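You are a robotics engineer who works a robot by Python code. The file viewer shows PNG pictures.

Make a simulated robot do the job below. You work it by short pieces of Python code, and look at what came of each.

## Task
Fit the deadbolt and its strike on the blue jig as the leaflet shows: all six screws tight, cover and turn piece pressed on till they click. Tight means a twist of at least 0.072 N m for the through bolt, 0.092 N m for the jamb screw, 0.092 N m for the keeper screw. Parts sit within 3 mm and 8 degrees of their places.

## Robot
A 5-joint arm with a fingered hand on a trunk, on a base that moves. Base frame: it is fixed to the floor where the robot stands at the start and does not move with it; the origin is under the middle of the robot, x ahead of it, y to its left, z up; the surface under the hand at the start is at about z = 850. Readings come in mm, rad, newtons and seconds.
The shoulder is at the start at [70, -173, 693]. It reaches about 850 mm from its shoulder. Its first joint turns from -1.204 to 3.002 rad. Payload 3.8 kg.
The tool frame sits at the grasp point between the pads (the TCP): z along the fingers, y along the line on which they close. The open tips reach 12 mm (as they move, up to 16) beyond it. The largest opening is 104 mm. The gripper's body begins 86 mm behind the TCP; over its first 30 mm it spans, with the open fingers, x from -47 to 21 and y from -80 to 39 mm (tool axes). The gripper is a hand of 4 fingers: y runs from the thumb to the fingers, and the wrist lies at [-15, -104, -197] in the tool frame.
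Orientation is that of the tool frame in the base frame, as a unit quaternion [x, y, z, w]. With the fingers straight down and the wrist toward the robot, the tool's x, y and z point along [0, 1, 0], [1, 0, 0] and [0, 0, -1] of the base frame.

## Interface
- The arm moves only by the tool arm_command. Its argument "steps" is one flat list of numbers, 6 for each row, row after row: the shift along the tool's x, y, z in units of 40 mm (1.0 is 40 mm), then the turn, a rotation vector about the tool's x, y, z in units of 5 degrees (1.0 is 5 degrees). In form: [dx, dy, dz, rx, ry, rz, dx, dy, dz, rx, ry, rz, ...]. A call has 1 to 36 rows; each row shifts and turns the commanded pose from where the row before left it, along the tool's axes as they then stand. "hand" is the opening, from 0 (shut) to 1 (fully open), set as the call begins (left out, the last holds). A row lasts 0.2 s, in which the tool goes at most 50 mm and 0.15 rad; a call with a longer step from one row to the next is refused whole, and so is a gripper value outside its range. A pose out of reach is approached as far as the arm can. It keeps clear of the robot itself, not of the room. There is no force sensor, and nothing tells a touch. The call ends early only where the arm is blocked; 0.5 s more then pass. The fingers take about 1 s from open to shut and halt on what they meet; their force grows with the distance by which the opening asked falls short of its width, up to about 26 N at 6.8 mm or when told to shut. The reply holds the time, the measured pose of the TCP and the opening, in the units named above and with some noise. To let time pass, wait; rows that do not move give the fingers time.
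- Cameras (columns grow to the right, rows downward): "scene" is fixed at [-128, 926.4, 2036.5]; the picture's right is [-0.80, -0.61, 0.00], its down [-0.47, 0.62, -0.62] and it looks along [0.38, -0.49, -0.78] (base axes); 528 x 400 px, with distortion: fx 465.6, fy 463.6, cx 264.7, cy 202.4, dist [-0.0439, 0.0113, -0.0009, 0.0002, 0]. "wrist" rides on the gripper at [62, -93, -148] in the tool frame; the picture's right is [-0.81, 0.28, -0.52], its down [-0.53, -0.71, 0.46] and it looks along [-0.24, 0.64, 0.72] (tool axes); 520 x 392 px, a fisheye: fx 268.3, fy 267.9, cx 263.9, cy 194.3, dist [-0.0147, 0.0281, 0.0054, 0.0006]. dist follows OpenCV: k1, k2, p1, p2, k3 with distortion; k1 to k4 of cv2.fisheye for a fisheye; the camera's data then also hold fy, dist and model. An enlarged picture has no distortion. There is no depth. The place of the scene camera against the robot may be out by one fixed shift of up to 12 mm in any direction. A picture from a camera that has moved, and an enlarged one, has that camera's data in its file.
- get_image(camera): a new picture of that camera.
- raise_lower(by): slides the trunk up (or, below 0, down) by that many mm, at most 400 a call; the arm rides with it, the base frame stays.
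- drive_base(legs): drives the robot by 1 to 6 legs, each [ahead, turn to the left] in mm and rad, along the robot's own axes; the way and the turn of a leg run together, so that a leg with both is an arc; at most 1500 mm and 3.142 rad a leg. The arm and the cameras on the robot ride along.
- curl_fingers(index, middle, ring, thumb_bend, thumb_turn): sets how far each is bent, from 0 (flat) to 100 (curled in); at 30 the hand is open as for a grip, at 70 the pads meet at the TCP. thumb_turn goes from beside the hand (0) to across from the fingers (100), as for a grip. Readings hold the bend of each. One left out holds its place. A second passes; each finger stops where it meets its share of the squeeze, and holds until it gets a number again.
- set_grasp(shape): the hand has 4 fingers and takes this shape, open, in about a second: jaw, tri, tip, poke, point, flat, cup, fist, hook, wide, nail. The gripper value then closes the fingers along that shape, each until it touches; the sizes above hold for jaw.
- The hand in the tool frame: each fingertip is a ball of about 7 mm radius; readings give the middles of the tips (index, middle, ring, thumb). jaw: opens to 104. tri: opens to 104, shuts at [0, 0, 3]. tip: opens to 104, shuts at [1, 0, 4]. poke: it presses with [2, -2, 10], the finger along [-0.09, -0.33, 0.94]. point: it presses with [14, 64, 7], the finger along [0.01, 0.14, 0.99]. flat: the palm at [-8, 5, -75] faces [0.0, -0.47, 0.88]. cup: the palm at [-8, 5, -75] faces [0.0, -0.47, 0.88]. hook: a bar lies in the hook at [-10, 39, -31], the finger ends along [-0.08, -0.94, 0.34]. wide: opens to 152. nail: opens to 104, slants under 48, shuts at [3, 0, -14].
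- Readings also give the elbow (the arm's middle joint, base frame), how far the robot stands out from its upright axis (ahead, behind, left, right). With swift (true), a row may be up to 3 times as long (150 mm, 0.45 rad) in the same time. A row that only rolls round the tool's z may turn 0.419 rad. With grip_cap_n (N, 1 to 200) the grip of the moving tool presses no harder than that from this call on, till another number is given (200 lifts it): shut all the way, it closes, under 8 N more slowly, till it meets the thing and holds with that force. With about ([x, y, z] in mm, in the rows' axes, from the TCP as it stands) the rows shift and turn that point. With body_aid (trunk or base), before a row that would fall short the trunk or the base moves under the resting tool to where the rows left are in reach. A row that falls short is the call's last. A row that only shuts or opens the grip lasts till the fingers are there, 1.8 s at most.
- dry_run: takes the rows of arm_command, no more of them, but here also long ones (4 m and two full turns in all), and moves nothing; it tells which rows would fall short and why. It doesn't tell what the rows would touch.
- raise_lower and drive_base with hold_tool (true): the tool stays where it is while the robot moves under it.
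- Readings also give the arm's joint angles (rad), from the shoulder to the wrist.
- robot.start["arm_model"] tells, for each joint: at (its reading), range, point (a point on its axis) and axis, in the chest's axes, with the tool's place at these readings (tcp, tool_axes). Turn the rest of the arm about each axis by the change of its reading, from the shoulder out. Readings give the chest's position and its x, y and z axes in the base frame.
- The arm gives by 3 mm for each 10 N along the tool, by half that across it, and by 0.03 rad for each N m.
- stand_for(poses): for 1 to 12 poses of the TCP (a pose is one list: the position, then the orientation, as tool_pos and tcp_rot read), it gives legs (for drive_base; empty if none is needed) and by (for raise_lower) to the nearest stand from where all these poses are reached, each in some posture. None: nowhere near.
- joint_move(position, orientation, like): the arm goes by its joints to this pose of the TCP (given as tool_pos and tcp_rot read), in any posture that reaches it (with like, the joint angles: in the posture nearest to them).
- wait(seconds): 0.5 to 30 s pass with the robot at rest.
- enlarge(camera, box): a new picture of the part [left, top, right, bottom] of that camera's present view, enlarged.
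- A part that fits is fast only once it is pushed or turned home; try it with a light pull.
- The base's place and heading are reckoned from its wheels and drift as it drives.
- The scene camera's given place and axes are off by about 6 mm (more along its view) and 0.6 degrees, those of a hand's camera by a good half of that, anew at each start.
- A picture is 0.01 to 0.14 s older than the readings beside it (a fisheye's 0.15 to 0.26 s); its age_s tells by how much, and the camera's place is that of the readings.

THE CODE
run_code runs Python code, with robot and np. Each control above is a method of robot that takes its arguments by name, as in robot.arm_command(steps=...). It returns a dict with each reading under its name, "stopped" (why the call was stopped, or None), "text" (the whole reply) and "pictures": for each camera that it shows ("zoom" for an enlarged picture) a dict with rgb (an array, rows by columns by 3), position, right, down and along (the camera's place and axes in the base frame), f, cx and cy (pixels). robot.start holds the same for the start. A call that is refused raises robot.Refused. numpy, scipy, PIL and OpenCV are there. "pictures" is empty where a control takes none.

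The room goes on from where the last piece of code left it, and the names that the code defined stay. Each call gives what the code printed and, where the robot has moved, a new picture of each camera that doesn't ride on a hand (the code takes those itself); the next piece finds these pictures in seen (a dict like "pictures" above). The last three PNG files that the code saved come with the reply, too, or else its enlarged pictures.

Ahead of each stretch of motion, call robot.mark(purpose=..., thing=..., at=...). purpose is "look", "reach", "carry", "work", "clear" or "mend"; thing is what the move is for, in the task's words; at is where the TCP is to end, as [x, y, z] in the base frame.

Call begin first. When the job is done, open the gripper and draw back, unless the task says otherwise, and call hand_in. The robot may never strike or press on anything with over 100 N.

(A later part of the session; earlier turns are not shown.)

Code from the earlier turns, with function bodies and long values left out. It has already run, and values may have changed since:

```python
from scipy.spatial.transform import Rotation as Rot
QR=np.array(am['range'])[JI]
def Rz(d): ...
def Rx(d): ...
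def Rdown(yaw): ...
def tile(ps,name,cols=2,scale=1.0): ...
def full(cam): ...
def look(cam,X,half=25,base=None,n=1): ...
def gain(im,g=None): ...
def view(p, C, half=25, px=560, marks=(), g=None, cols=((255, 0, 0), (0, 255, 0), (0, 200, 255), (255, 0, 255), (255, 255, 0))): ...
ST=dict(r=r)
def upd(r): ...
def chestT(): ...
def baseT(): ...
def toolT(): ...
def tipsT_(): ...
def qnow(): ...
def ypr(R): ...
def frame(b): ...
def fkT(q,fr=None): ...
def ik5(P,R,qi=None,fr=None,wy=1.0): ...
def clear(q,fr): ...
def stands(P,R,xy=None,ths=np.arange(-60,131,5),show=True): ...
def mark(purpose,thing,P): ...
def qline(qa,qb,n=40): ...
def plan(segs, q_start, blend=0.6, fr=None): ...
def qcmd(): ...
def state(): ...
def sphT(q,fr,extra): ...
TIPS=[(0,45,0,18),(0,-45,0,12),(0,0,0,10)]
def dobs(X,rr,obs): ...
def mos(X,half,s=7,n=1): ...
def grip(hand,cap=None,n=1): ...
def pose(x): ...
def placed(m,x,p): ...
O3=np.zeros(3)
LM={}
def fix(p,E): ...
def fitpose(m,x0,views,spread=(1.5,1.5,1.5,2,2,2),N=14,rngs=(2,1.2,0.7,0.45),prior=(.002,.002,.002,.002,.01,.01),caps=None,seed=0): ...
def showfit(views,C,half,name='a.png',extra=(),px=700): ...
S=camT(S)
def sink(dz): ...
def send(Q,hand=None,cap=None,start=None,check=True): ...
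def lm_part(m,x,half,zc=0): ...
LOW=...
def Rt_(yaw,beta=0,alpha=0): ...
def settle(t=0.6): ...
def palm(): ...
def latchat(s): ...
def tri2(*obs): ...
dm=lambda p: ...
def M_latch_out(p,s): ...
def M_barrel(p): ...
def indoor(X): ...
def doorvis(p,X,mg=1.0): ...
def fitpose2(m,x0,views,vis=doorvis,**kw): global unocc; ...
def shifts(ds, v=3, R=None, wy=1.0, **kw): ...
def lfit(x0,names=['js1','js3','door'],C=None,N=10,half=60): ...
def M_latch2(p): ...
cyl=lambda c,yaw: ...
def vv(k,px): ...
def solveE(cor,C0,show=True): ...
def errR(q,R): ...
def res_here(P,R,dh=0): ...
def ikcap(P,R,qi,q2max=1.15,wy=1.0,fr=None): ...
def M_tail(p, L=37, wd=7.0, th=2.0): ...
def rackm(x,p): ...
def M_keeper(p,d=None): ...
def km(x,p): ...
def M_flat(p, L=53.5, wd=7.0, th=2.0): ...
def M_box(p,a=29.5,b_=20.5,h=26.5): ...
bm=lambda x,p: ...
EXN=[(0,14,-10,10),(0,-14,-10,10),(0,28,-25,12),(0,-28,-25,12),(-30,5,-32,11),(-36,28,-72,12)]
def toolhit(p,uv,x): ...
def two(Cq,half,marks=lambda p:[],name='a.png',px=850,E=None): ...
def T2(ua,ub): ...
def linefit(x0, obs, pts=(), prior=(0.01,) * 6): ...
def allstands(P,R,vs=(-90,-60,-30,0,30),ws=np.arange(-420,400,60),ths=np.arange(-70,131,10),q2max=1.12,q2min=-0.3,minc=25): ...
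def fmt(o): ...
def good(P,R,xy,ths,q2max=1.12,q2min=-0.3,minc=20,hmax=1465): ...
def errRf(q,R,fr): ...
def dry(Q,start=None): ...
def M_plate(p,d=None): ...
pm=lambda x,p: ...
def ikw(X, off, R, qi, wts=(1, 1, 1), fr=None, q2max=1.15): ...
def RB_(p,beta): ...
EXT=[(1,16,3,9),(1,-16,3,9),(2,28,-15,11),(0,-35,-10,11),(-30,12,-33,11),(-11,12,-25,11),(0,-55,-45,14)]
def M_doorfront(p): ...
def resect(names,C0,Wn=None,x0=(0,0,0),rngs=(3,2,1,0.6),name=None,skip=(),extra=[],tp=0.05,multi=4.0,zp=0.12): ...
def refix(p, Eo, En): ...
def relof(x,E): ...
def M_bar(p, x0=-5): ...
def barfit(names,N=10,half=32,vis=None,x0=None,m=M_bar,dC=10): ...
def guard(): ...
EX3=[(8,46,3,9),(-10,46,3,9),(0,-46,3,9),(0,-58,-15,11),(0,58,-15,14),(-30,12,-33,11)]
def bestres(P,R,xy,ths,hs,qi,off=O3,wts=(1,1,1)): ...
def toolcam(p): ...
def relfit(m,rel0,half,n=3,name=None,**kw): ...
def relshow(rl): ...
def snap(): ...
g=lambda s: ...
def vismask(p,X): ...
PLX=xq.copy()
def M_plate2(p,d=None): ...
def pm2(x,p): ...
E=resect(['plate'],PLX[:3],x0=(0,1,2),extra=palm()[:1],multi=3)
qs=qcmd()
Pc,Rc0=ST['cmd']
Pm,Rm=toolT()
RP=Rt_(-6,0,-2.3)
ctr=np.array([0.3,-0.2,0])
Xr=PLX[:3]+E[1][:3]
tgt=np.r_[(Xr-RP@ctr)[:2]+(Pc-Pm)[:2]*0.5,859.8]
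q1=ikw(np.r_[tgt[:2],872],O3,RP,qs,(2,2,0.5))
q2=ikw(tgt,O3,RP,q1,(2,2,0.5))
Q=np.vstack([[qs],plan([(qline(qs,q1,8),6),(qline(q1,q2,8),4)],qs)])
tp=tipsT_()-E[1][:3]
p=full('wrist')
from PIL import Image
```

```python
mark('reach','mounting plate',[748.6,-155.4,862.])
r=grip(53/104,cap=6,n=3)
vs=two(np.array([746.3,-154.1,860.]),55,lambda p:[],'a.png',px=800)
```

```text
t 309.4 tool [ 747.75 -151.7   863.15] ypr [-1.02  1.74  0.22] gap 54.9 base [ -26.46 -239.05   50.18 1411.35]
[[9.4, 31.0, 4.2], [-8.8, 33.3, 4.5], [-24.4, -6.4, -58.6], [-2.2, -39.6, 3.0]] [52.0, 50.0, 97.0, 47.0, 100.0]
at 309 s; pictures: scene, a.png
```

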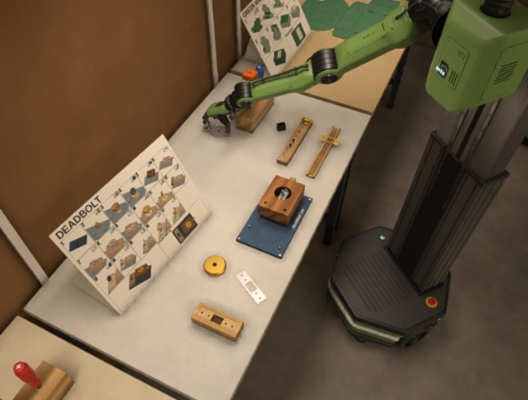

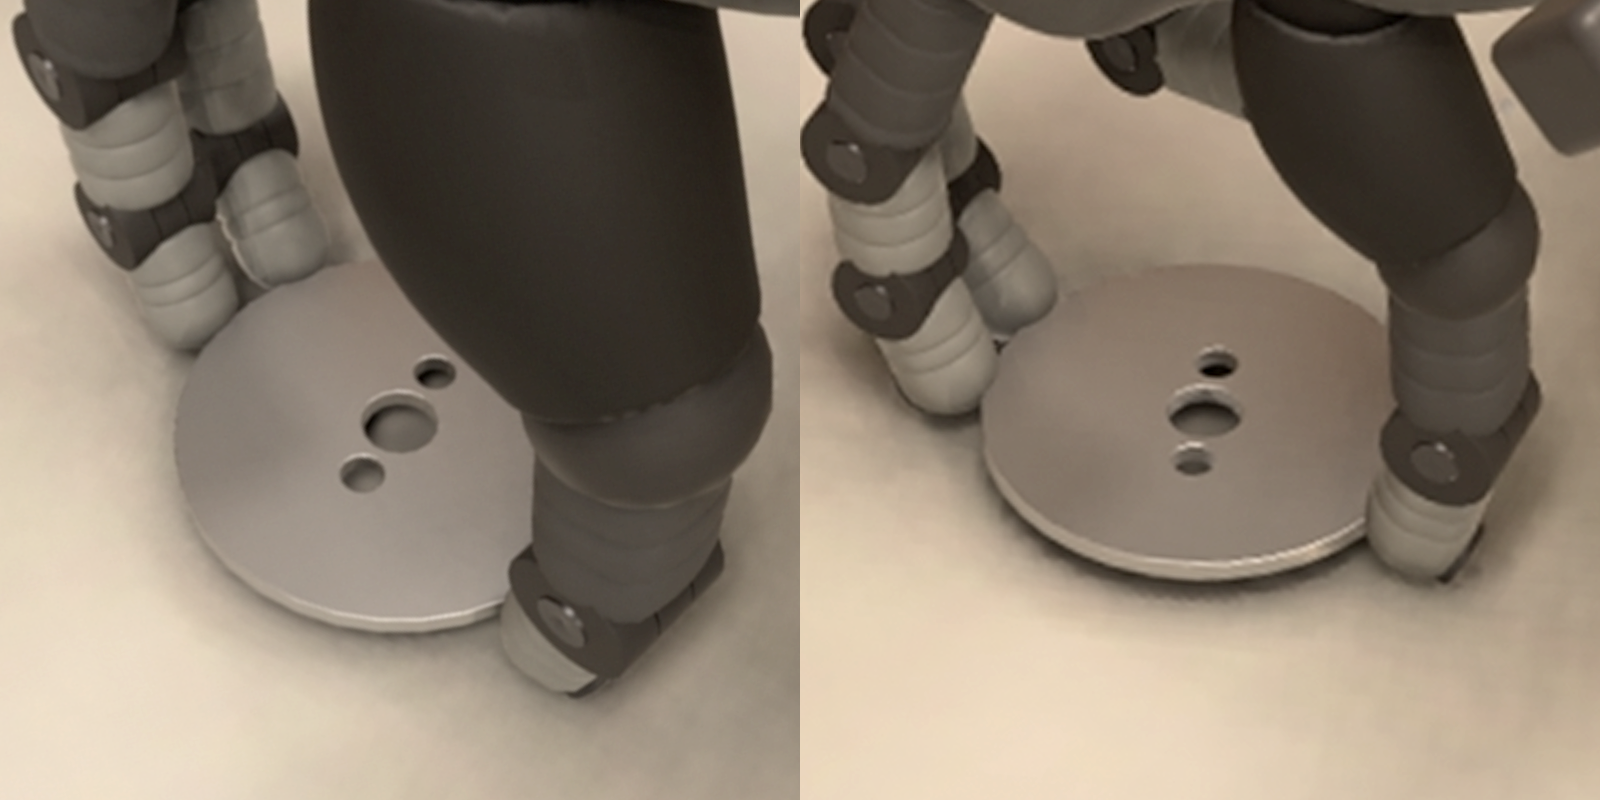

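```python
a0=snap()
mark('carry','mounting plate',[748.6,-155.4,873.])
sink(-13)
print(ST['r']['fingertips'],ST['r']['bend'])
a1=snap()
vs=two(np.array([746.3,-154.1,866.]),55,lambda p:[],'a.png',px=800)
Image.fromarray(np.hstack([a0,a1]).astype(np.uint8)).save('b.png')
```

```text
t 310.3 tool [ 750.19 -154.33  871.75] ypr [-1.11  2.06  0.18] gap 50.3 base [ -25.21 -237.36   50.17 1421.75]
[[8.1, 28.0, 2.9], [-9.5, 32.4, 3.4], [-24.9, -4.6, -62.6], [-0.8, -36.5, 3.0]] [54.0, 51.0, 100.0, 49.0, 100.0]
at 310 s; pictures: scene, a.png, b.png
```

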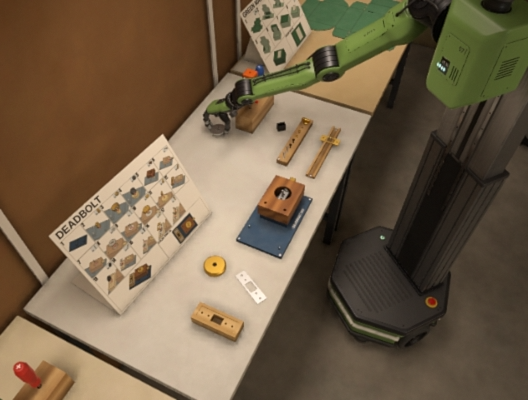

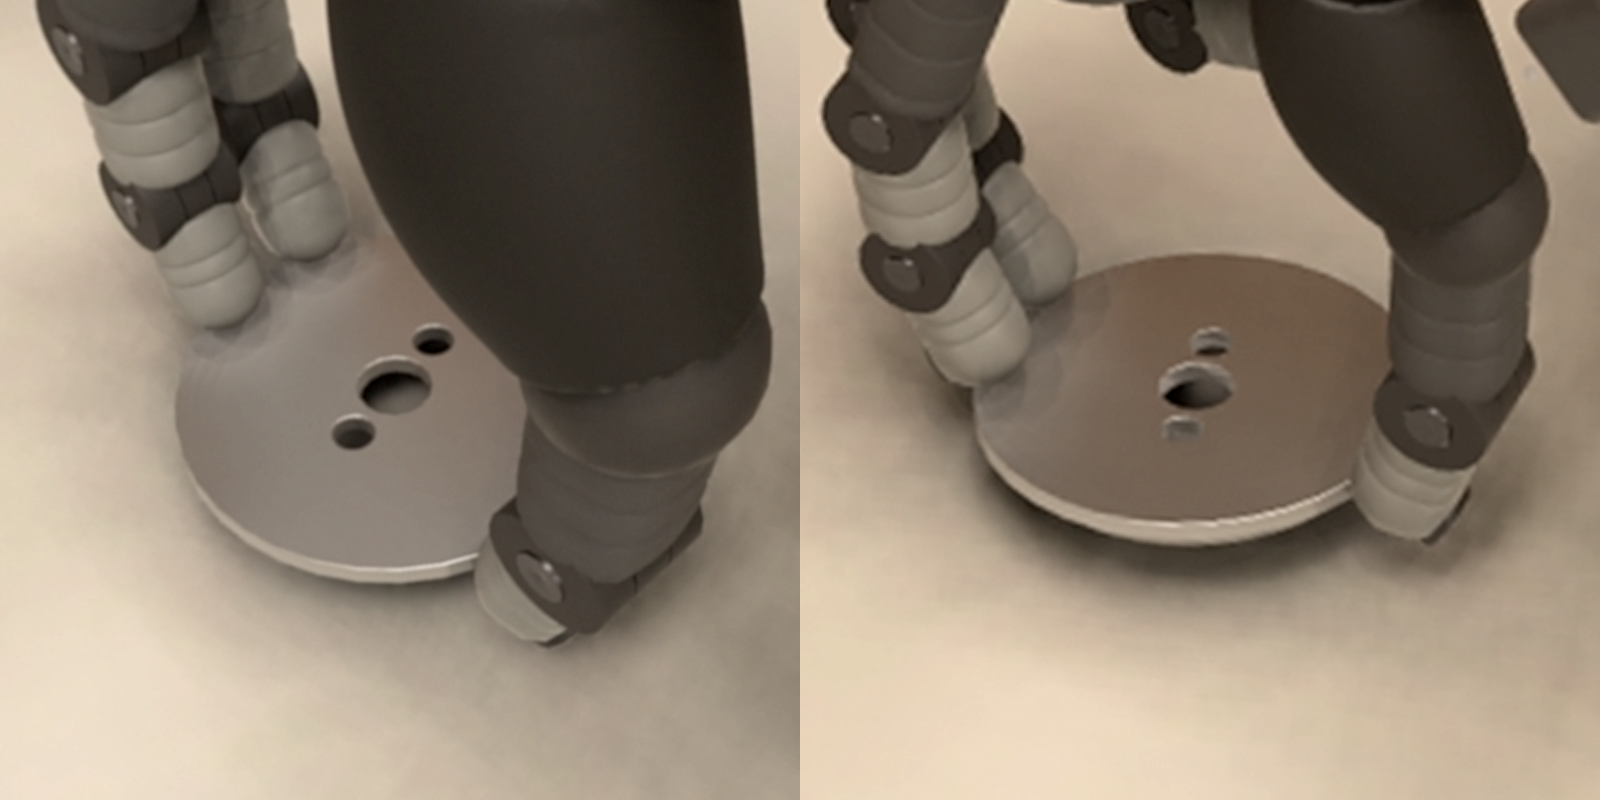

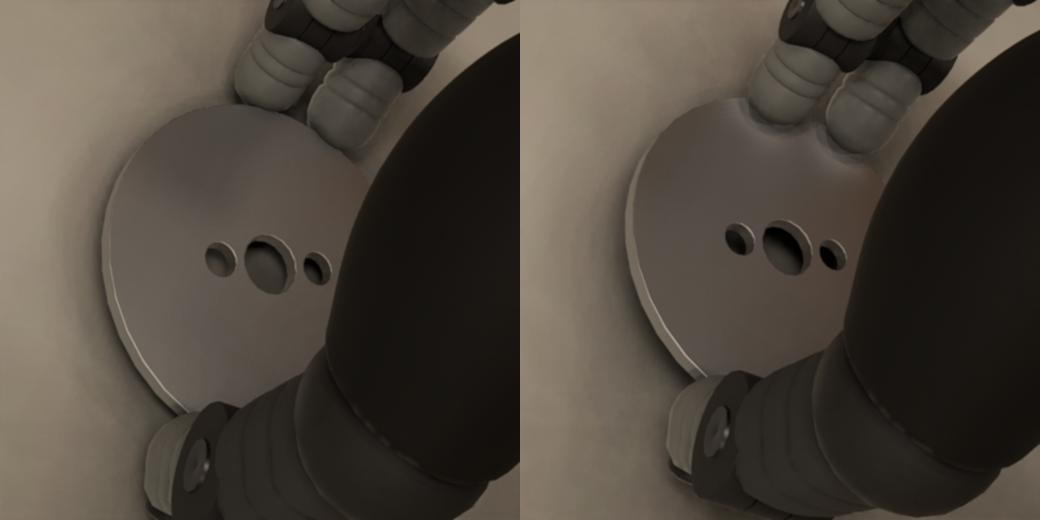

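```python
tp=tipsT_(); print(np.round(tp,1))
E=ST['E']
vs=[]
for i in (0,3):
    C=np.array(tp[i])-E[1][:3]
    a=fix(look('wrist',C+E[1][:3],22,None,4),E); b=look('scene',C,22,S,6)
    vs+= [view(p,C,17,600,marks=[C]) for p in (a,b)]
tile(vs,'a.png',2)
```

```text
[[ 778.4 -146.8  869.9]
 [ 782.5 -164.4  869.5]
 [ 742.9 -179.3  934. ]
 [ 713.8 -154.4  867.4]]
at 310 s; pictures: a.png
```

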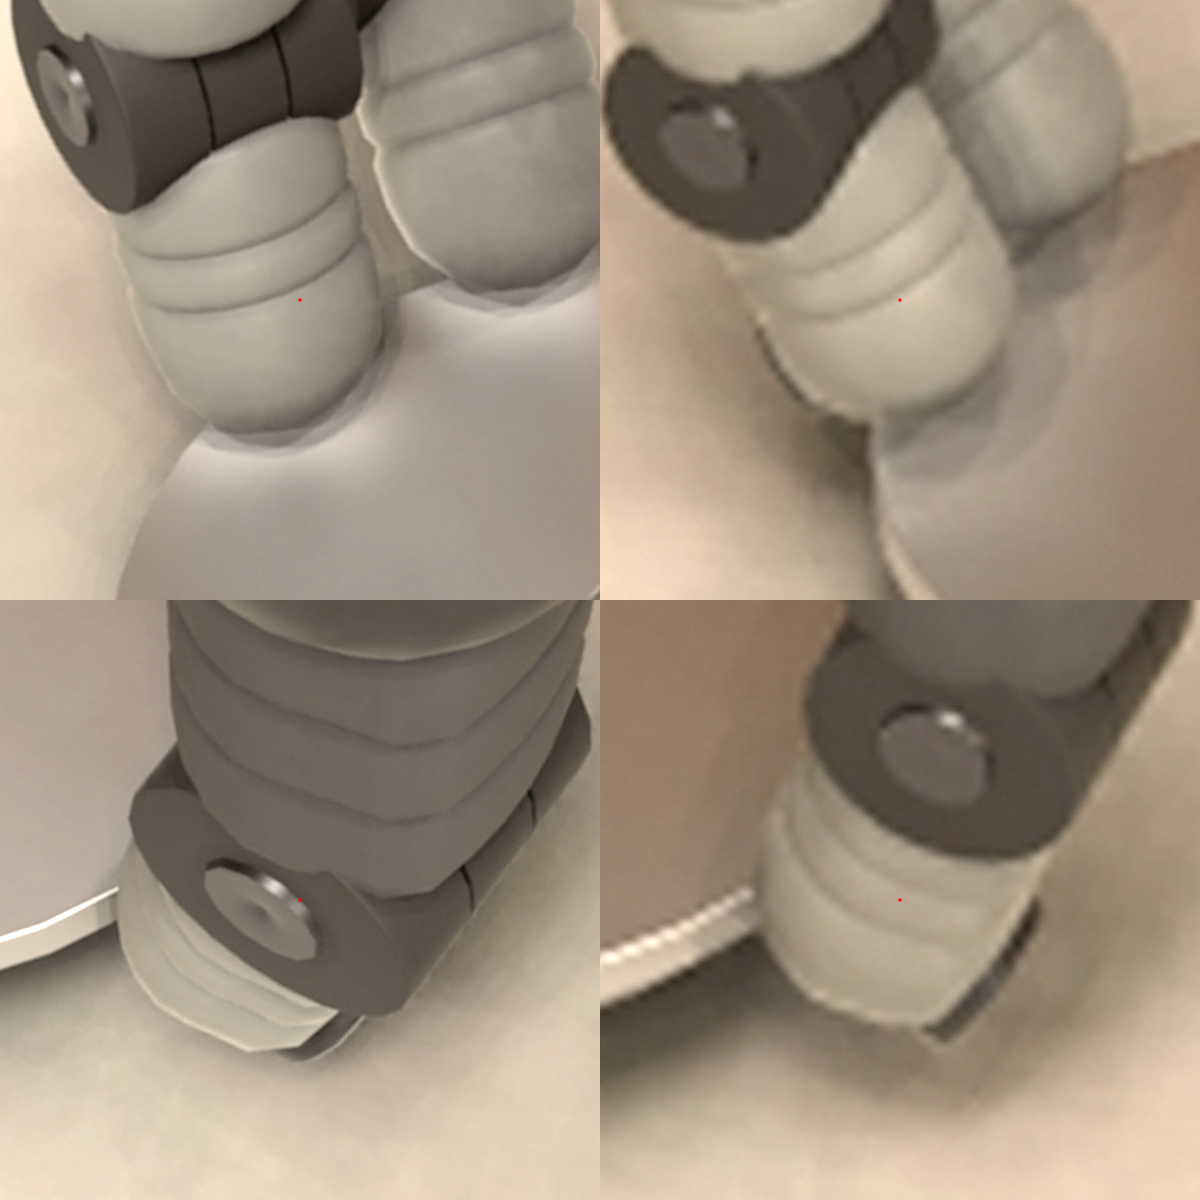

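```python
C=np.array([746.3,-154.1,863.])
vs=two(C,45,lambda p:[],'a.png',px=700)
best=None
for tilt in (6,12):
    x=fitpose(M_plate2,[747.3,-154.5,858.3+26*np.sin(np.radians(tilt)),114,0,tilt],ST['views'],spread=(2,2,2,3,3,3),N=20,prior=(.002,.002,.002,.002,.002,.002))
showfit(ST['views'],C,45,'a.png')
Cp,Rp=pose(x)
for t in tipsT_()-ST['E'][1][:3]:
    l=Rp.T@(t-Cp); print(l.round(1),np.hypot(*l[:2]).round(1))
```

```text
score 0.594 [ 747.86 -154.72  867.02  109.75    2.48    5.12]
  score 0.592 [ 747.91 -154.76  866.95  109.53    2.44    5.13]
  score 0.588 [ 747.53 -154.6   867.42  109.56    2.96    4.79]
  score 0.579 [ 747.57 -154.62  867.4   109.87    2.99    4.86]
  score 0.572 [ 748.1  -154.77  866.84  110.75    2.18    5.5 ]
  score 0.570 [ 748.04 -154.66  866.99  111.19    2.26    5.57]
[ -1.6 -30.    3.9] 30.1
[-19.6 -27.8   4.7] 34.0
[-15.2  18.5  66.4] 23.9
[12.9 33.  -3.6] 35.4
at 310 s; pictures: a.png
```

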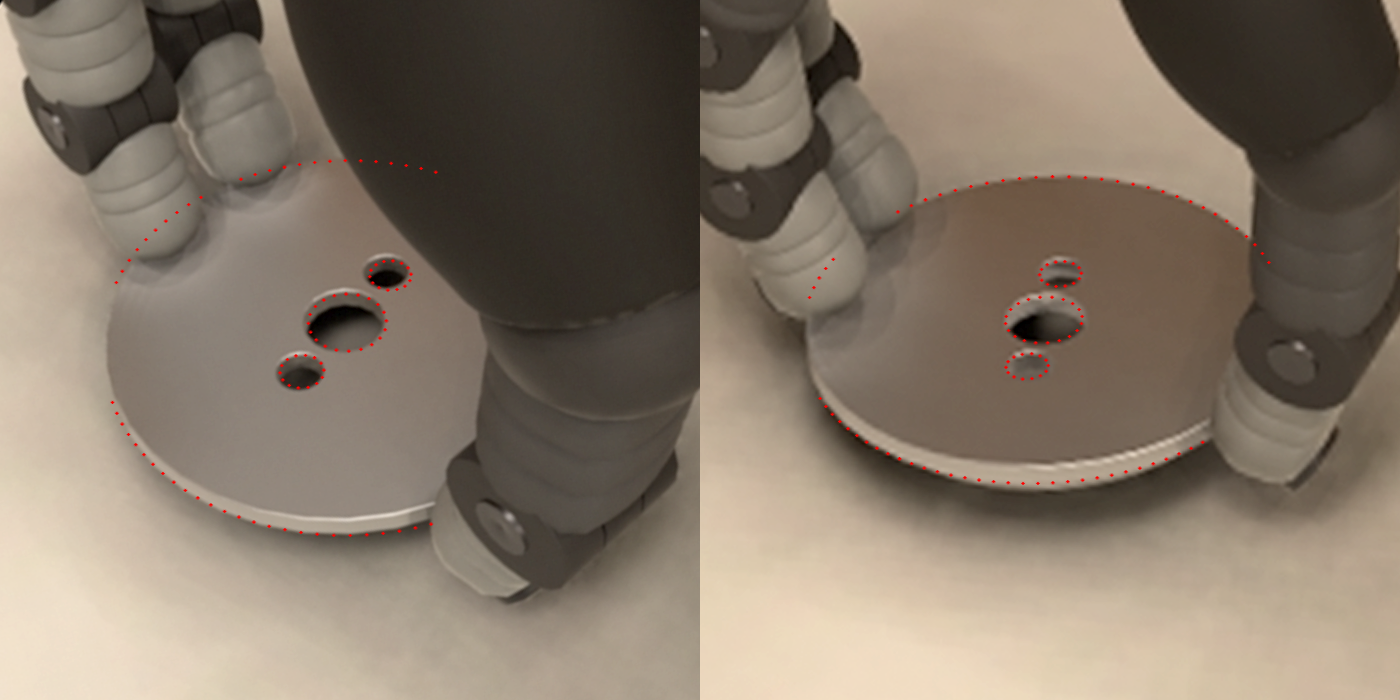

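```python
a1=snap(); f1=np.array(ST['r']['fingertips'])
settle(2.0); state(); print(ST['r']['fingertips'],ST['r']['bend'])
a2=snap()
Image.fromarray(np.hstack([gain(a1.astype(np.uint8),None),gain(a2.astype(np.uint8),None),np.clip(128+4*(a2-a1),0,255)]).astype(np.uint8)).save('b.png')
vs=two(np.array([746.3,-154.1,866.]),55,lambda p:[],'a.png',px=800)
```

```text
t 312.3 tool [ 750.37 -154.47  871.95] ypr [-1.18  2.22  0.17] gap 51.7 base [ -25.22 -237.46   50.17 1421.75]
[[8.9, 32.9, 3.2], [-8.6, 33.0, 3.3], [-25.7, -7.4, -54.6], [0.6, -33.8, 3.4]] [50.0, 50.0, 95.0, 50.0, 100.0]
at 312 s; pictures: scene, b.png, a.png
```

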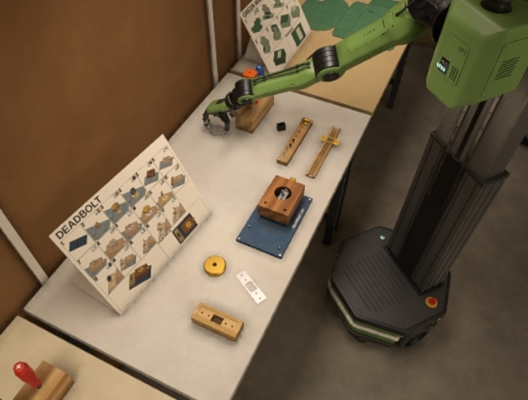

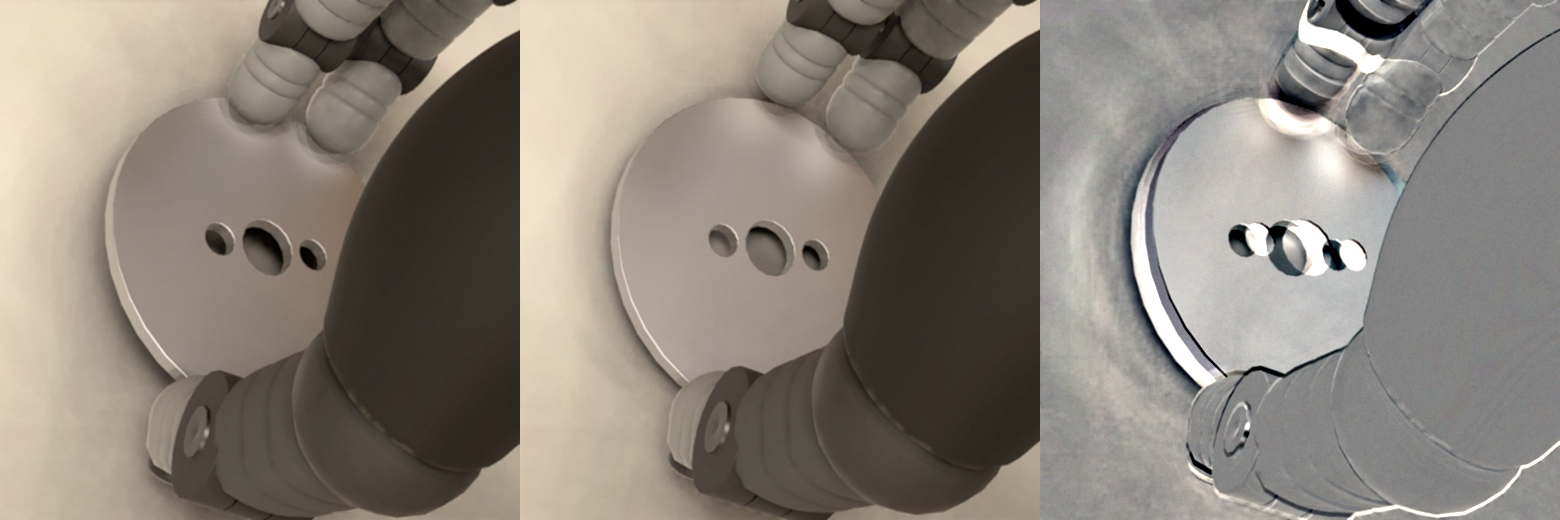

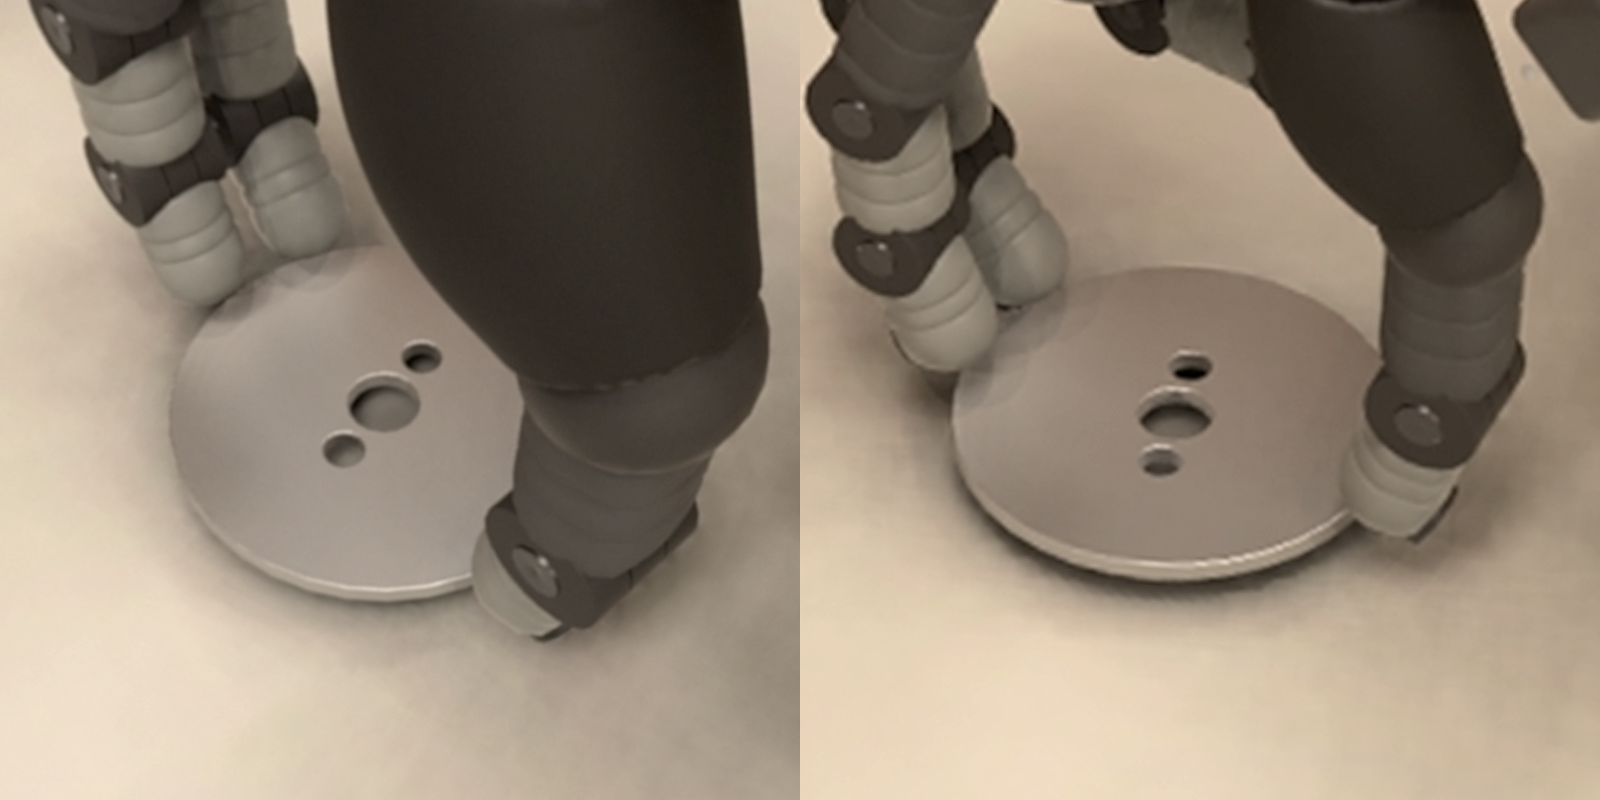

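```python
mark('mend','mounting plate',[750.,-154.4,872.])
r=upd(robot.set_grasp(shape='nail')); print(r['fingertips'],r['bend'])
r=grip(64/104,cap=200,n=3)
vs=two(np.array([748.,-154.1,875.]),65,lambda p:[tipsT_()-ST['E'][1][:3]],'a.png',px=800)
```

```text
[[1.5, 56.9, 2.3], [-9.8, -3.7, -43.2], [-25.7, -7.4, -54.6], [-0.4, -56.2, 1.7]] [32.0, 91.0, 95.0, 32.0, 97.0]
t 315.6 tool [ 750.37 -154.47  871.95] ypr [-1.18  2.22  0.17] gap 63.6 base [ -25.22 -237.46   50.17 1421.75]
[[-0.7, 38.6, -1.2], [-8.6, -3.3, -47.2], [-25.7, -7.4, -54.6], [-0.1, -40.1, -2.2]] [48.0, 93.0, 95.0, 39.0, 100.0]
at 316 s; pictures: scene, a.png
```

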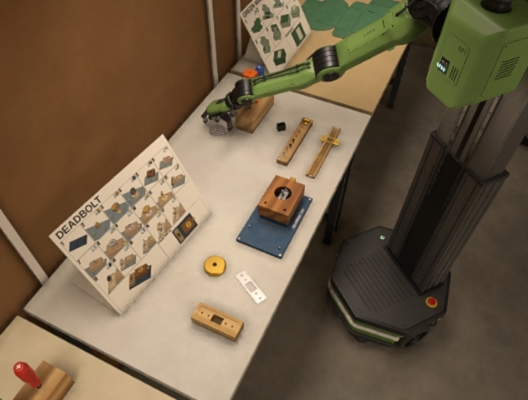

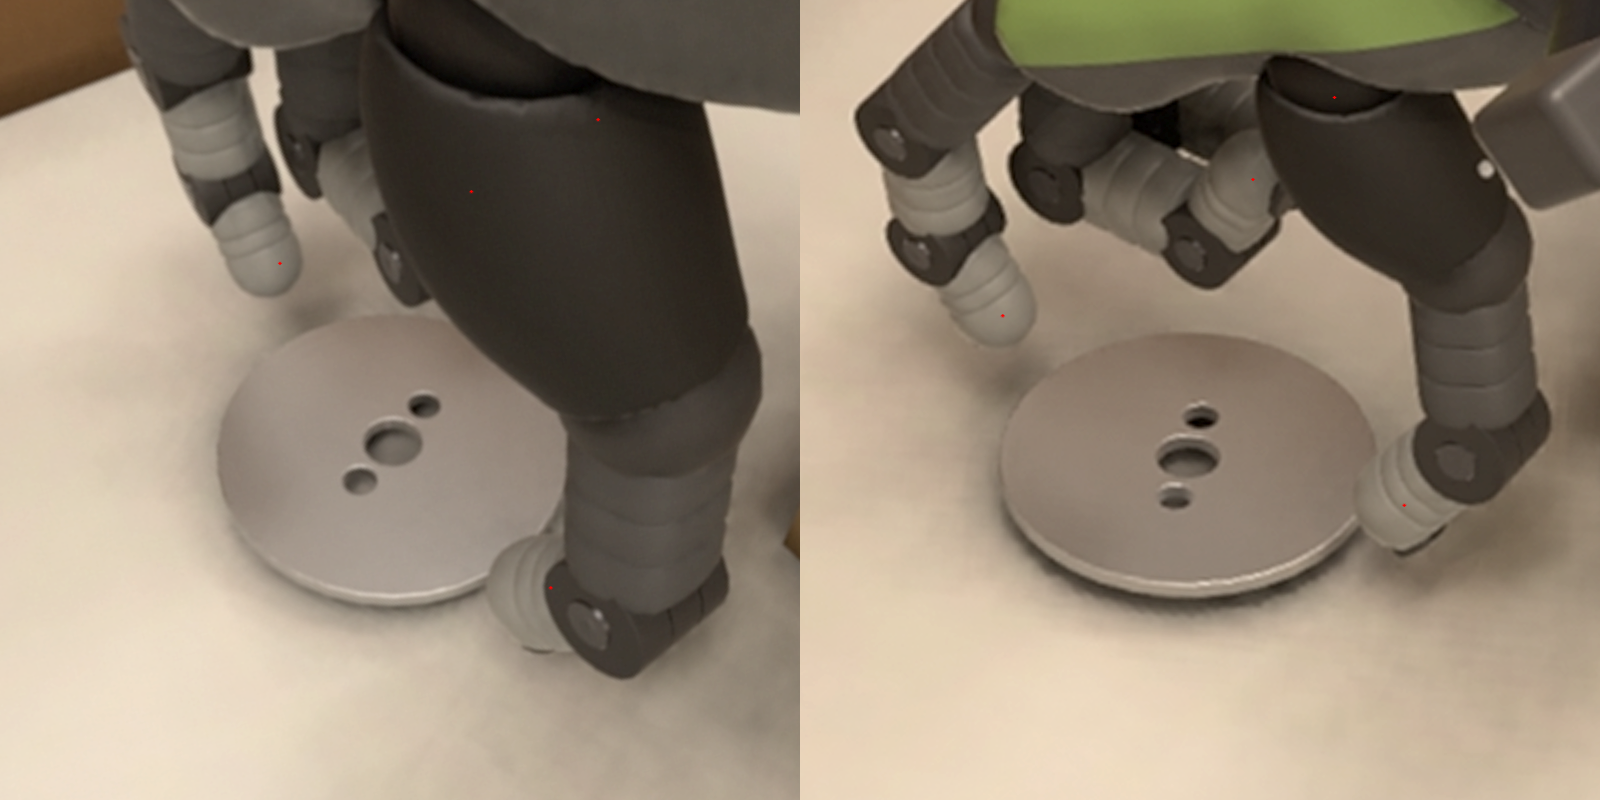

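```python
print(QR, qnow().round(2), TIPS, EX3, EXT, EXN)
```

```text
[[-1.152  2.967]
 [-0.401  2.566]
 [ 0.035  2.513]
 [-2.007  2.007]
 [-3.002  3.002]] [ 0.57  0.52  0.55 -0.63  0.72] [(0, 45, 0, 18), (0, -45, 0, 12), (0, 0, 0, 10)] [(8, 46, 3, 9), (-10, 46, 3, 9), (0, -46, 3, 9), (0, -58, -15, 11), (0, 58, -15, 14), (-30, 12, -33, 11)] [(1, 16, 3, 9), (1, -16, 3, 9), (2, 28, -15, 11), (0, -35, -10, 11), (-30, 12, -33, 11), (-11, 12, -25, 11), (0, -55, -45, 14)] [(0, 14, -10, 10), (0, -14, -10, 10), (0, 28, -25, 12), (0, -28, -25, 12), (-30, 5, -32, 11), (-36, 28, -72, 12)]
at 316 s; pictures: none, as the robot has not moved
```

```python
p=mos([520,-110,860],290,5)
o=view(p,[520,-110,860],290,1300); Image.fromarray(o['rgb']).save('a.png')
```

```text
at 316 s; pictures: a.png
```

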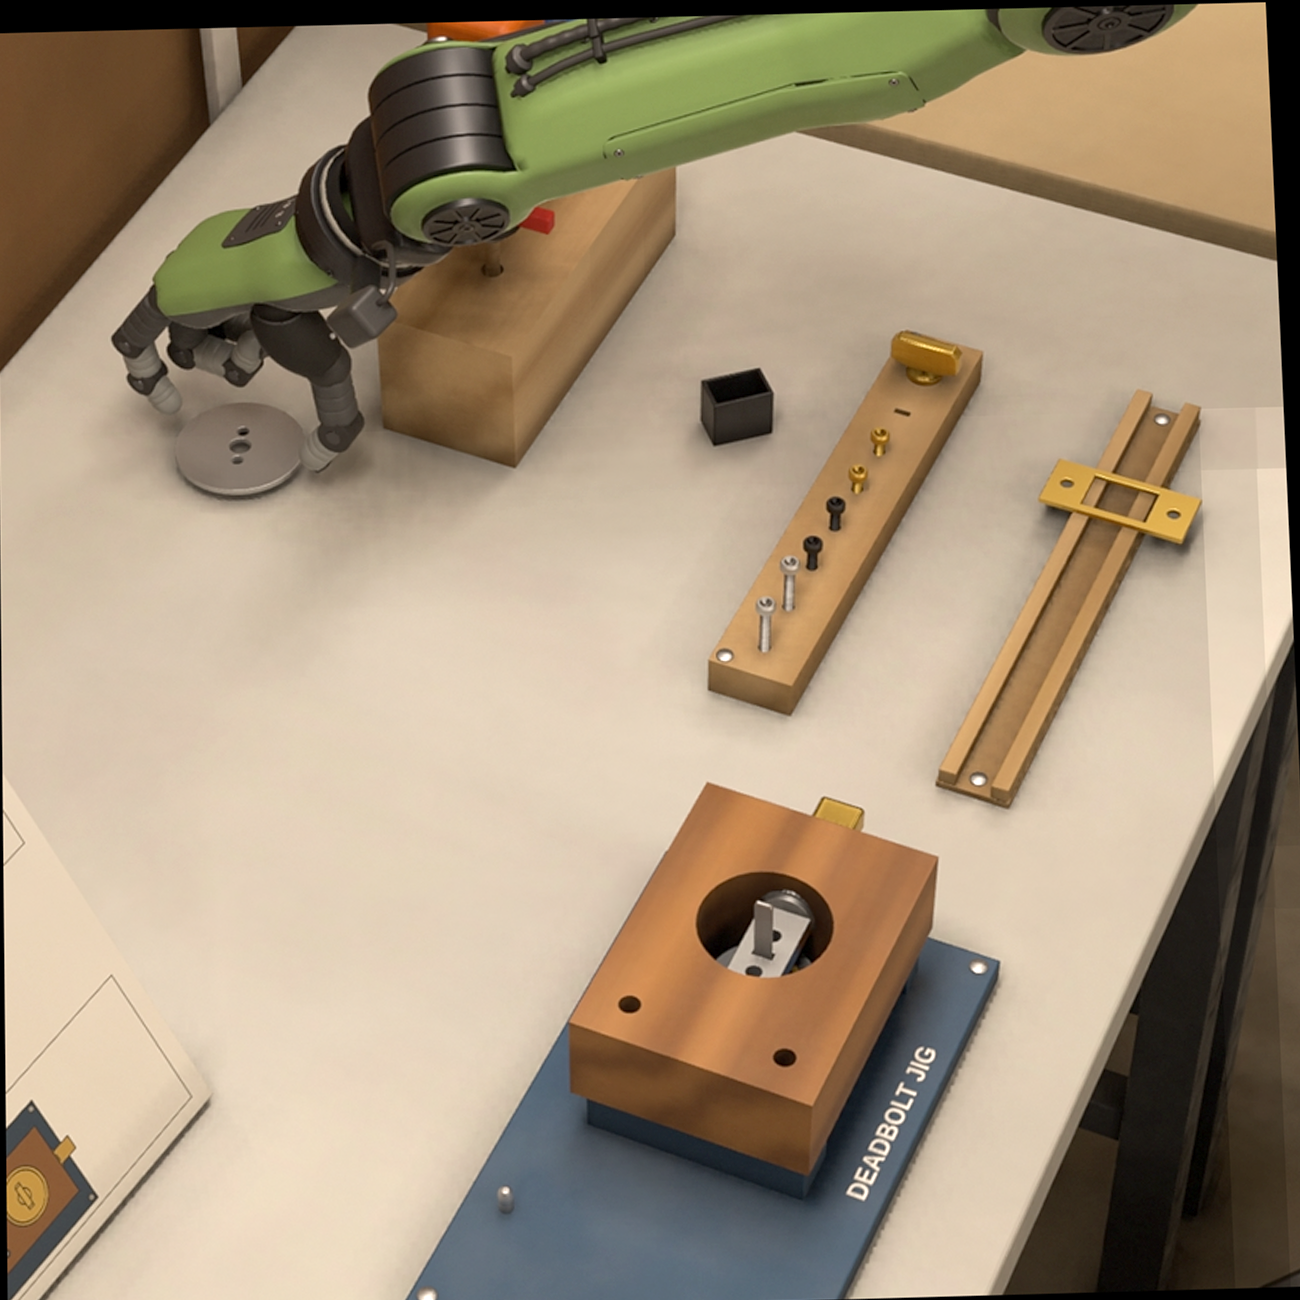

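```python
def zdown(P,b,qi=None,yaw0=10,wy=0.02,R=None):
    fr=frame(np.array(b,float)); best=None
    for y0 in ([yaw0] if qi is not None else (yaw0-30,yaw0,yaw0+30)):
        Rr=Rdown(y0) if R is None else Rz(y0)@R
        q=ik5(P,Rr,qi,fr,wy=wy); Pq,Rq=fkT(q,fr); e=np.degrees(Rot.from_matrix(Rq@Rr.T).as_rotvec()); c=np.linalg.norm(Pq-P)+np.hypot(*e[:2])
        if best is None or c<best[0]-1e-3: best=(c,q,ypr(Rq)[0],clear(q,fr))
    return best
b=baseT(); print(b)
for name,P in (('start',[750,-154,862]),('mid',[560,-62,862]),('c',[450,-55,862]),('end',[358,-50,862]),('rail',[358,-125,874]),('door',[390.8,72.2,945])):
  for th in ([50.2] if name in('start','mid','c') else (50.2,70,92)):
    s=''
    for h in (1380,1410,1440,1470,1485):
        c,q,y,cl=zdown(np.array(P,float),[b[0],b[1],th,h]); s+=f' | {h}: y{y:5.0f} e{c:4.1f} q2 {q[1]:.2f} q4 {q[3]:.2f} cl{cl[0]}'
    print(name,th,s)
```

```text
[ -25.225 -237.462   50.169 1421.75 ]
start 50.2  | 1380: y   -7 e 0.0 q2 0.54 q4 -0.85 cl23 | 1410: y   -3 e 0.0 q2 0.51 q4 -0.64 cl21 | 1440: y    7 e 8.6 q2 0.49 q4 -0.20 cl0 | 1470: y -100 e82.5 q2 0.45 q4 -0.28 cl-34 | 1485: y -101 e93.1 q2 0.44 q4 -0.28 cl-34
mid 50.2  | 1380: y   20 e 0.0 q2 0.35 q4 -1.10 cl62 | 1410: y   21 e 0.0 q2 0.33 q4 -0.98 cl62 | 1440: y   23 e 0.0 q2 0.31 q4 -0.87 cl62 | 1470: y   25 e 0.0 q2 0.29 q4 -0.74 cl62 | 1485: y   25 e 0.0 q2 0.28 q4 -0.68 cl62
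c 50.2  | 1380: y   34 e 0.0 q2 0.23 q4 -1.10 cl62 | 1410: y   35 e 0.0 q2 0.21 q4 -0.99 cl62 | 1440: y   36 e 0.0 q2 0.20 q4 -0.89 cl62 | 1470: y   37 e 0.0 q2 0.18 q4 -0.78 cl62 | 1485: y   38 e 0.0 q2 0.18 q4 -0.72 cl62
end 50.2  | 1380: y   47 e 0.0 q2 0.06 q4 -1.07 cl62 | 1410: y   47 e 0.0 q2 0.05 q4 -0.97 cl62 | 1440: y   47 e 0.0 q2 0.05 q4 -0.86 cl62 | 1470: y   48 e 0.0 q2 0.04 q4 -0.76 cl62 | 1485: y   48 e 0.0 q2 0.04 q4 -0.71 cl62
end 70  | 1380: y   51 e 0.0 q2 0.51 q4 -0.94 cl62 | 1410: y   53 e 0.0 q2 0.45 q4 -0.84 cl62 | 1440: y   54 e 0.0 q2 0.41 q4 -0.75 cl62 | 1470: y   54 e 0.0 q2 0.36 q4 -0.65 cl62 | 1485: y   55 e 0.0 q2 0.34 q4 -0.60 cl62
end 92  | 1380: y  -28 e 0.0 q2 0.56 q4 -1.89 cl62 | 1410: y  -35 e 0.0 q2 0.50 q4 -1.87 cl62 | 1440: y  -41 e 0.0 q2 0.46 q4 -1.83 cl62 | 1470: y  -46 e 0.0 q2 0.42 q4 -1.77 cl62 | 1485: y  -48 e 0.0 q2 0.40 q4 -1.74 cl62
rail 50.2  | 1380: y   40 e 0.0 q2 0.24 q4 -1.05 cl74 | 1410: y   41 e 0.0 q2 0.22 q4 -0.94 cl74 | 1440: y   42 e 0.0 q2 0.20 q4 -0.84 cl74 | 1470: y   42 e 0.0 q2 0.18 q4 -0.74 cl74 | 1485: y   42 e 0.0 q2 0.17 q4 -0.69 cl74
rail 70  | 1380: y   71 e 0.1 q2 0.91 q4 -0.54 cl74 | 1410: y   63 e 0.0 q2 0.72 q4 -0.58 cl74 | 1440: y   60 e 0.0 q2 0.60 q4 -0.55 cl74 | 1470: y   59 e 0.0 q2 0.52 q4 -0.49 cl74 | 1485: y   58 e 0.0 q2 0.48 q4 -0.46 cl74
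rail 92  | 1380: y  -24 e 0.0 q2 0.65 q4 -1.76 cl74 | 1410: y  -30 e 0.0 q2 0.57 q4 -1.75 cl74 | 1440: y  -36 e 0.0 q2 0.51 q4 -1.72 cl74 | 1470: y  -41 e 0.0 q2 0.46 q4 -1.68 cl74 | 1485: y  -44 e 0.0 q2 0.44 q4 -1.65 cl74
door 50.2  | 1380: y   57 e 0.0 q2 -0.08 q4 -1.38 cl145 | 1410: y   56 e 0.0 q2 -0.08 q4 -1.27 cl145 | 1440: y   56 e 0.0 q2 -0.07 q4 -1.17 cl145 | 1470: y   56 e 0.0 q2 -0.07 q4 -1.06 cl145 | 1485: y   55 e 0.0 q2 -0.07 q4 -1.01 cl145
door 70  | 1380: y   42 e 0.0 q2 0.37 q4 -1.44 cl145 | 1410: y   44 e 0.0 q2 0.35 q4 -1.31 cl145 | 1440: y   46 e 0.0 q2 0.33 q4 -1.20 cl145 | 1470: y   48 e 0.0 q2 0.31 q4 -1.08 cl145 | 1485: y   49 e 0.0 q2 0.30 q4 -1.03 cl145
door 92  | 1380: y   48 e 0.4 q2 1.68 q4 -1.08 cl145 | 1410: y   59 e 0.0 q2 1.27 q4 -0.87 cl145 | 1440: y  -24 e 0.0 q2 0.57 q4 -1.96 cl145 | 1470: y   48 e 0.0 q2 0.82 q4 -0.97 cl145 | 1485: y  -40 e 0.0 q2 0.49 q4 -1.94 cl145
at 316 s; pictures: none, as the robot has not moved
```

```python
C=np.array([749.,-153.,858.3])
b_=look('scene',C,55,S,6)
x=fitpose(M_plate2,[749,-153,858.3,112,0,0],[b_],spread=(2,2,0,3,0,0),N=16,prior=(.002,.002,50,.002,50,50))
PLX=x.copy(); showfit([b_],C,42,'a.png')
print(LM['plate'].keys(), LM['plate']['C'])
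```

```text
score 0.662 [ 752.22 -157.13  858.3   110.37    0.      0.  ]
  score 0.662 [ 752.25 -157.12  858.3   110.65    0.      0.  ]
  score 0.662 [ 752.22 -157.14  858.3   110.35    0.      0.  ]
dict_keys(['C', 'half', 'm']) [ 746.263 -154.108  858.3  ]
at 316 s; pictures: a.png
```

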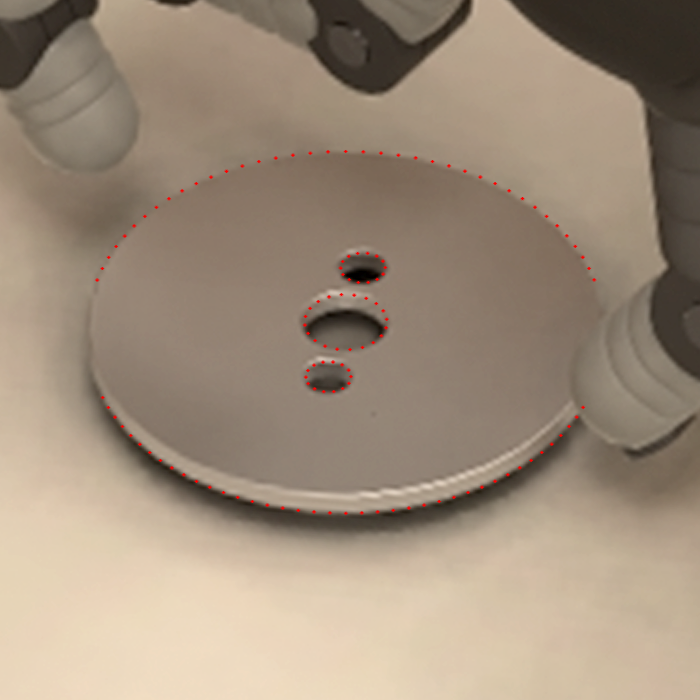

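```python
LM['plate']=lm_part(M_plate2,PLX,36)
E=resect(['plate','rkA','rkB','rkC','bs2','ks2','tb2','keeper'],toolT()[0],None,ST['E'][1][:3],extra=palm()[:1],multi=3,name='b.png')
from scipy.interpolate import CubicSpline
def spl(pts,n=60):
    pts=np.array(pts,float); s=np.r_[0,np.cumsum(np.linalg.norm(np.diff(pts,axis=0),axis=1))]
    return CubicSpline(s,pts,bc_type='natural')(np.linspace(0,s[-1],n+1)[1:])
def zline(pts,q,fr=None,lean=np.eye(3)):
    o=[]
    for P in pts:
        y=ypr(fkT(q,fr)[1])[0]; q=ik5(P,Rdown(y)@lean,q,fr,wy=0.03); o.append(q)
    return o
c,Rb=chestT(); fr=(c-[0,0,11],Rb)
qs=ik5([752.2,-157.1,862.3],Rdown(-2),qnow(),fr,wy=0.03)
W=spl([[752.2,-157.1,862.3],[650,-108,862.3],[560,-68,862.3],[490,-58,862.3],[445,-64,862.3],[413,-84,862.3]])
Qs=zline(W,qs,fr)
L2_={k:v for k,v in LOW.items() if k!='plate'}
EX3c=[(8.5,37,4,8),(-9,37,4,8),(0,-38,3,9),(0,-52,-15,11),(10,52,-20,11),(10,58,-45,12),(-10,58,-45,12),(8,45,-75,16),(-30,12,-33,11),(-36,35,-72,14)]
for q in Qs[::4]+[Qs[-1]]:
    X,rr=sphT(q,fr,EX3c); d=dobs(X[-len(EX3c):],rr[-len(EX3c):],L2_); P,R=fkT(q,fr)
    print(P.round(0),ypr(R).round(1),q.round(2),clear(q,fr),d.min().round(1),d.argmin(),'plate',dobs(np.array([[P[0],P[1],855]]),np.array([31]),L2_).round(1))
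```

```text
resect [ 2.11  0.49 -0.23  0.    0.    0.01] scores [0.61, 0.61, 0.61, 0.61] {'plate': 0.61}
[ 747. -155.  862.] [-3.4  0.  -0. ] [ 0.6   0.51  0.51 -0.67  0.74] (21, 'drv') 152.2 3 plate [173.9]
[ 725. -144.  862.] [-2.5 -0.   0. ] [ 0.48  0.5   0.74 -0.78  0.78] (33, 'drv') 142.3 3 plate [160.6]
[ 703. -134.  862.] [-0.6 -0.   0. ] [ 0.39  0.49  0.9  -0.85  0.8 ] (37, 'stand') 135.0 3 plate [149.6]
[ 681. -123.  862.] [ 2. -0.  0.] [ 0.33  0.47  1.02 -0.9   0.79] (42, 'stand') 125.7 3 plate [141.5]
[ 659. -112.  862.] [ 5.1 -0.   0. ] [ 0.27  0.45  1.13 -0.93  0.77] (53, 'stand') 104.0 3 plate [135.8]
[ 637. -101.  862.] [ 8.4 -0.   0. ] [ 0.22  0.43  1.22 -0.95  0.74] (62, 'table') 82.5 3 plate [113.9]
[615. -90. 862.] [12. -0.  0.] [ 0.18  0.4   1.29 -0.96  0.7 ] (62, 'table') 61.2 3 plate [92.8]
[593. -80. 862.] [15.6 -0.   0. ] [ 0.14  0.38  1.37 -0.97  0.65] (62, 'table') 40.9 3 plate [72.8]
[570. -71. 862.] [19.2 -0.   0. ] [ 0.1   0.35  1.43 -0.98  0.61] (62, 'table') 22.5 3 plate [54.1]
[547. -65. 862.] [22.6 -0.   0. ] [ 0.05  0.33  1.5  -0.99  0.56] (62, 'table') 10.5 3 plate [37.2]
[523. -60. 862.] [25.9 -0.   0. ] [ 0.01  0.3   1.57 -0.99  0.51] (62, 'table') 10.9 3 plate [23.3]
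[498. -58. 862.] [29.1 -0.   0. ] [-0.04  0.27  1.63 -1.    0.46] (62, 'table') 10.4 3 plate [16.2]
[474. -58. 862.] [32.2 -0.   0. ] [-0.09  0.25  1.7  -1.    0.41] (62, 'table') 15.5 3 plate [15.7]
[450. -62. 862.] [34.8 -0.   0. ] [-0.15  0.22  1.76 -0.99  0.37] (62, 'table') 13.8 8 plate [11.6]
[428. -73. 862.] [36.5 -0.   0. ] [-0.22  0.21  1.82 -0.98  0.35] (62, 'table') 3.9 8 plate [6.6]
[413. -84. 862.] [37.4 -0.   0. ] [-0.27  0.21  1.87 -0.97  0.35] (62, 'table') -2.5 8 plate [6.]
at 316 s; pictures: b.png
```

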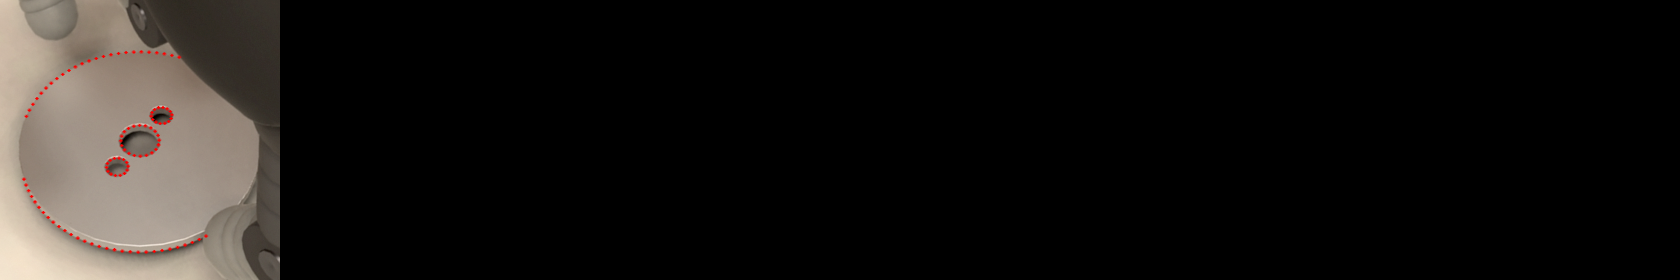

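```python
ST['E']=E
mark('reach','mounting plate',[752.2,-157.1,862.5])
r=upd(robot.set_grasp(shape='tri')); state()
qc=qcmd(); Pc=ST['cmd'][0]; off=toolT()[0]-Pc; print('cmd',Pc,ypr(ST['cmd'][1]),'reading-cmd',off)
tgt=PLX[:3]*[1,1,0]+[0,0,862.3]+E[1][:3]*[1,1,0]+[0,0,0.2]-off; print(tgt)
c,Rb=chestT(); 
q1=ik5(tgt+[0,0,9],Rdown(-2.5),qc,wy=0.03); print(q1.round(2),ypr(fkT(q1)[1]),clear(q1,chestT()))
print(dry(plan([(qline(qc,q1,10),4)],qc)))
```

```text
t 316.5 tool [ 750.37 -154.47  871.85] ypr [-1.18  1.97  0.11] gap 96.4 base [ -25.22 -237.46   50.17 1421.75]
cmd [ 750.13  -155.53   872.832] [-1.231  2.084  0.27 ] reading-cmd [ 0.236  1.064 -0.982]
[ 754.096 -157.708  863.482]
[ 0.68  0.52  0.36 -0.58  0.69] [-2.888  0.    -0.001] (17, 'drv')
every row is in reach
at 317 s; pictures: scene
```

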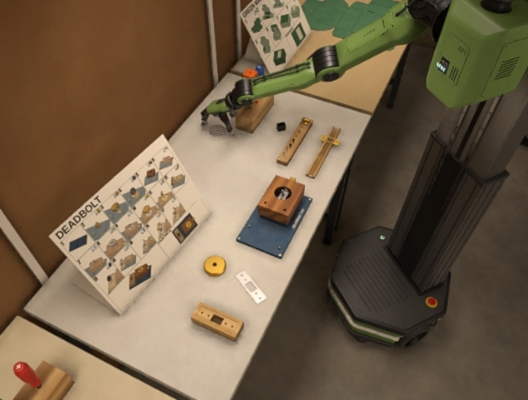

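```python
q1=ik5(tgt+[0,0,9],Rdown(-2.0)@Rx(-0.0),qc,wy=0.03)
# small lean of the tool toward +v so that thumb and fingers stand level
Rl=Rot.from_rotvec(np.radians([0,-0.9,0])).as_matrix()@Rdown(-2.0); q1=ik5(tgt+[0,0,9],Rl,qc,wy=0.03); print(q1.round(2),ypr(fkT(q1)[1]),clear(q1,chestT()))
send(plan([(qline(qc,q1,10),3)],qc),hand=67/104,cap=200)
sink(9.3); print(ST['r']['fingertips']); print(tipsT_()-E[1][:3])
vs=two(np.array([752.,-157.1,860.]),55,lambda p:[],'a.png',px=800)
```

```text
[ 0.65  0.52  0.42 -0.59  0.7 ] [-2.243  0.9   -0.004] (15, 'drv')
t 318.4 tool [ 753.03 -155.91  872.35] ypr [-1.92  1.15  0.03] gap 67.0 base [ -25.26 -237.66   50.17 1421.75]
t 319.1 tool [ 754.43 -158.13  863.35] ypr [-1.92  0.91  0.14] gap 67.1 base [ -24.85 -238.66   50.17 1414.05]
[[9.6, 40.0, 3.6], [-8.7, 41.1, 4.4], [-25.7, -7.4, -54.6], [-0.3, -40.4, 2.8]]
[[ 792.672 -150.353  860.645]
 [ 793.172 -168.677  859.808]
 [ 743.197 -184.188  917.981]
 [ 711.984 -157.558  860.141]]
at 319 s; pictures: scene, a.png
```

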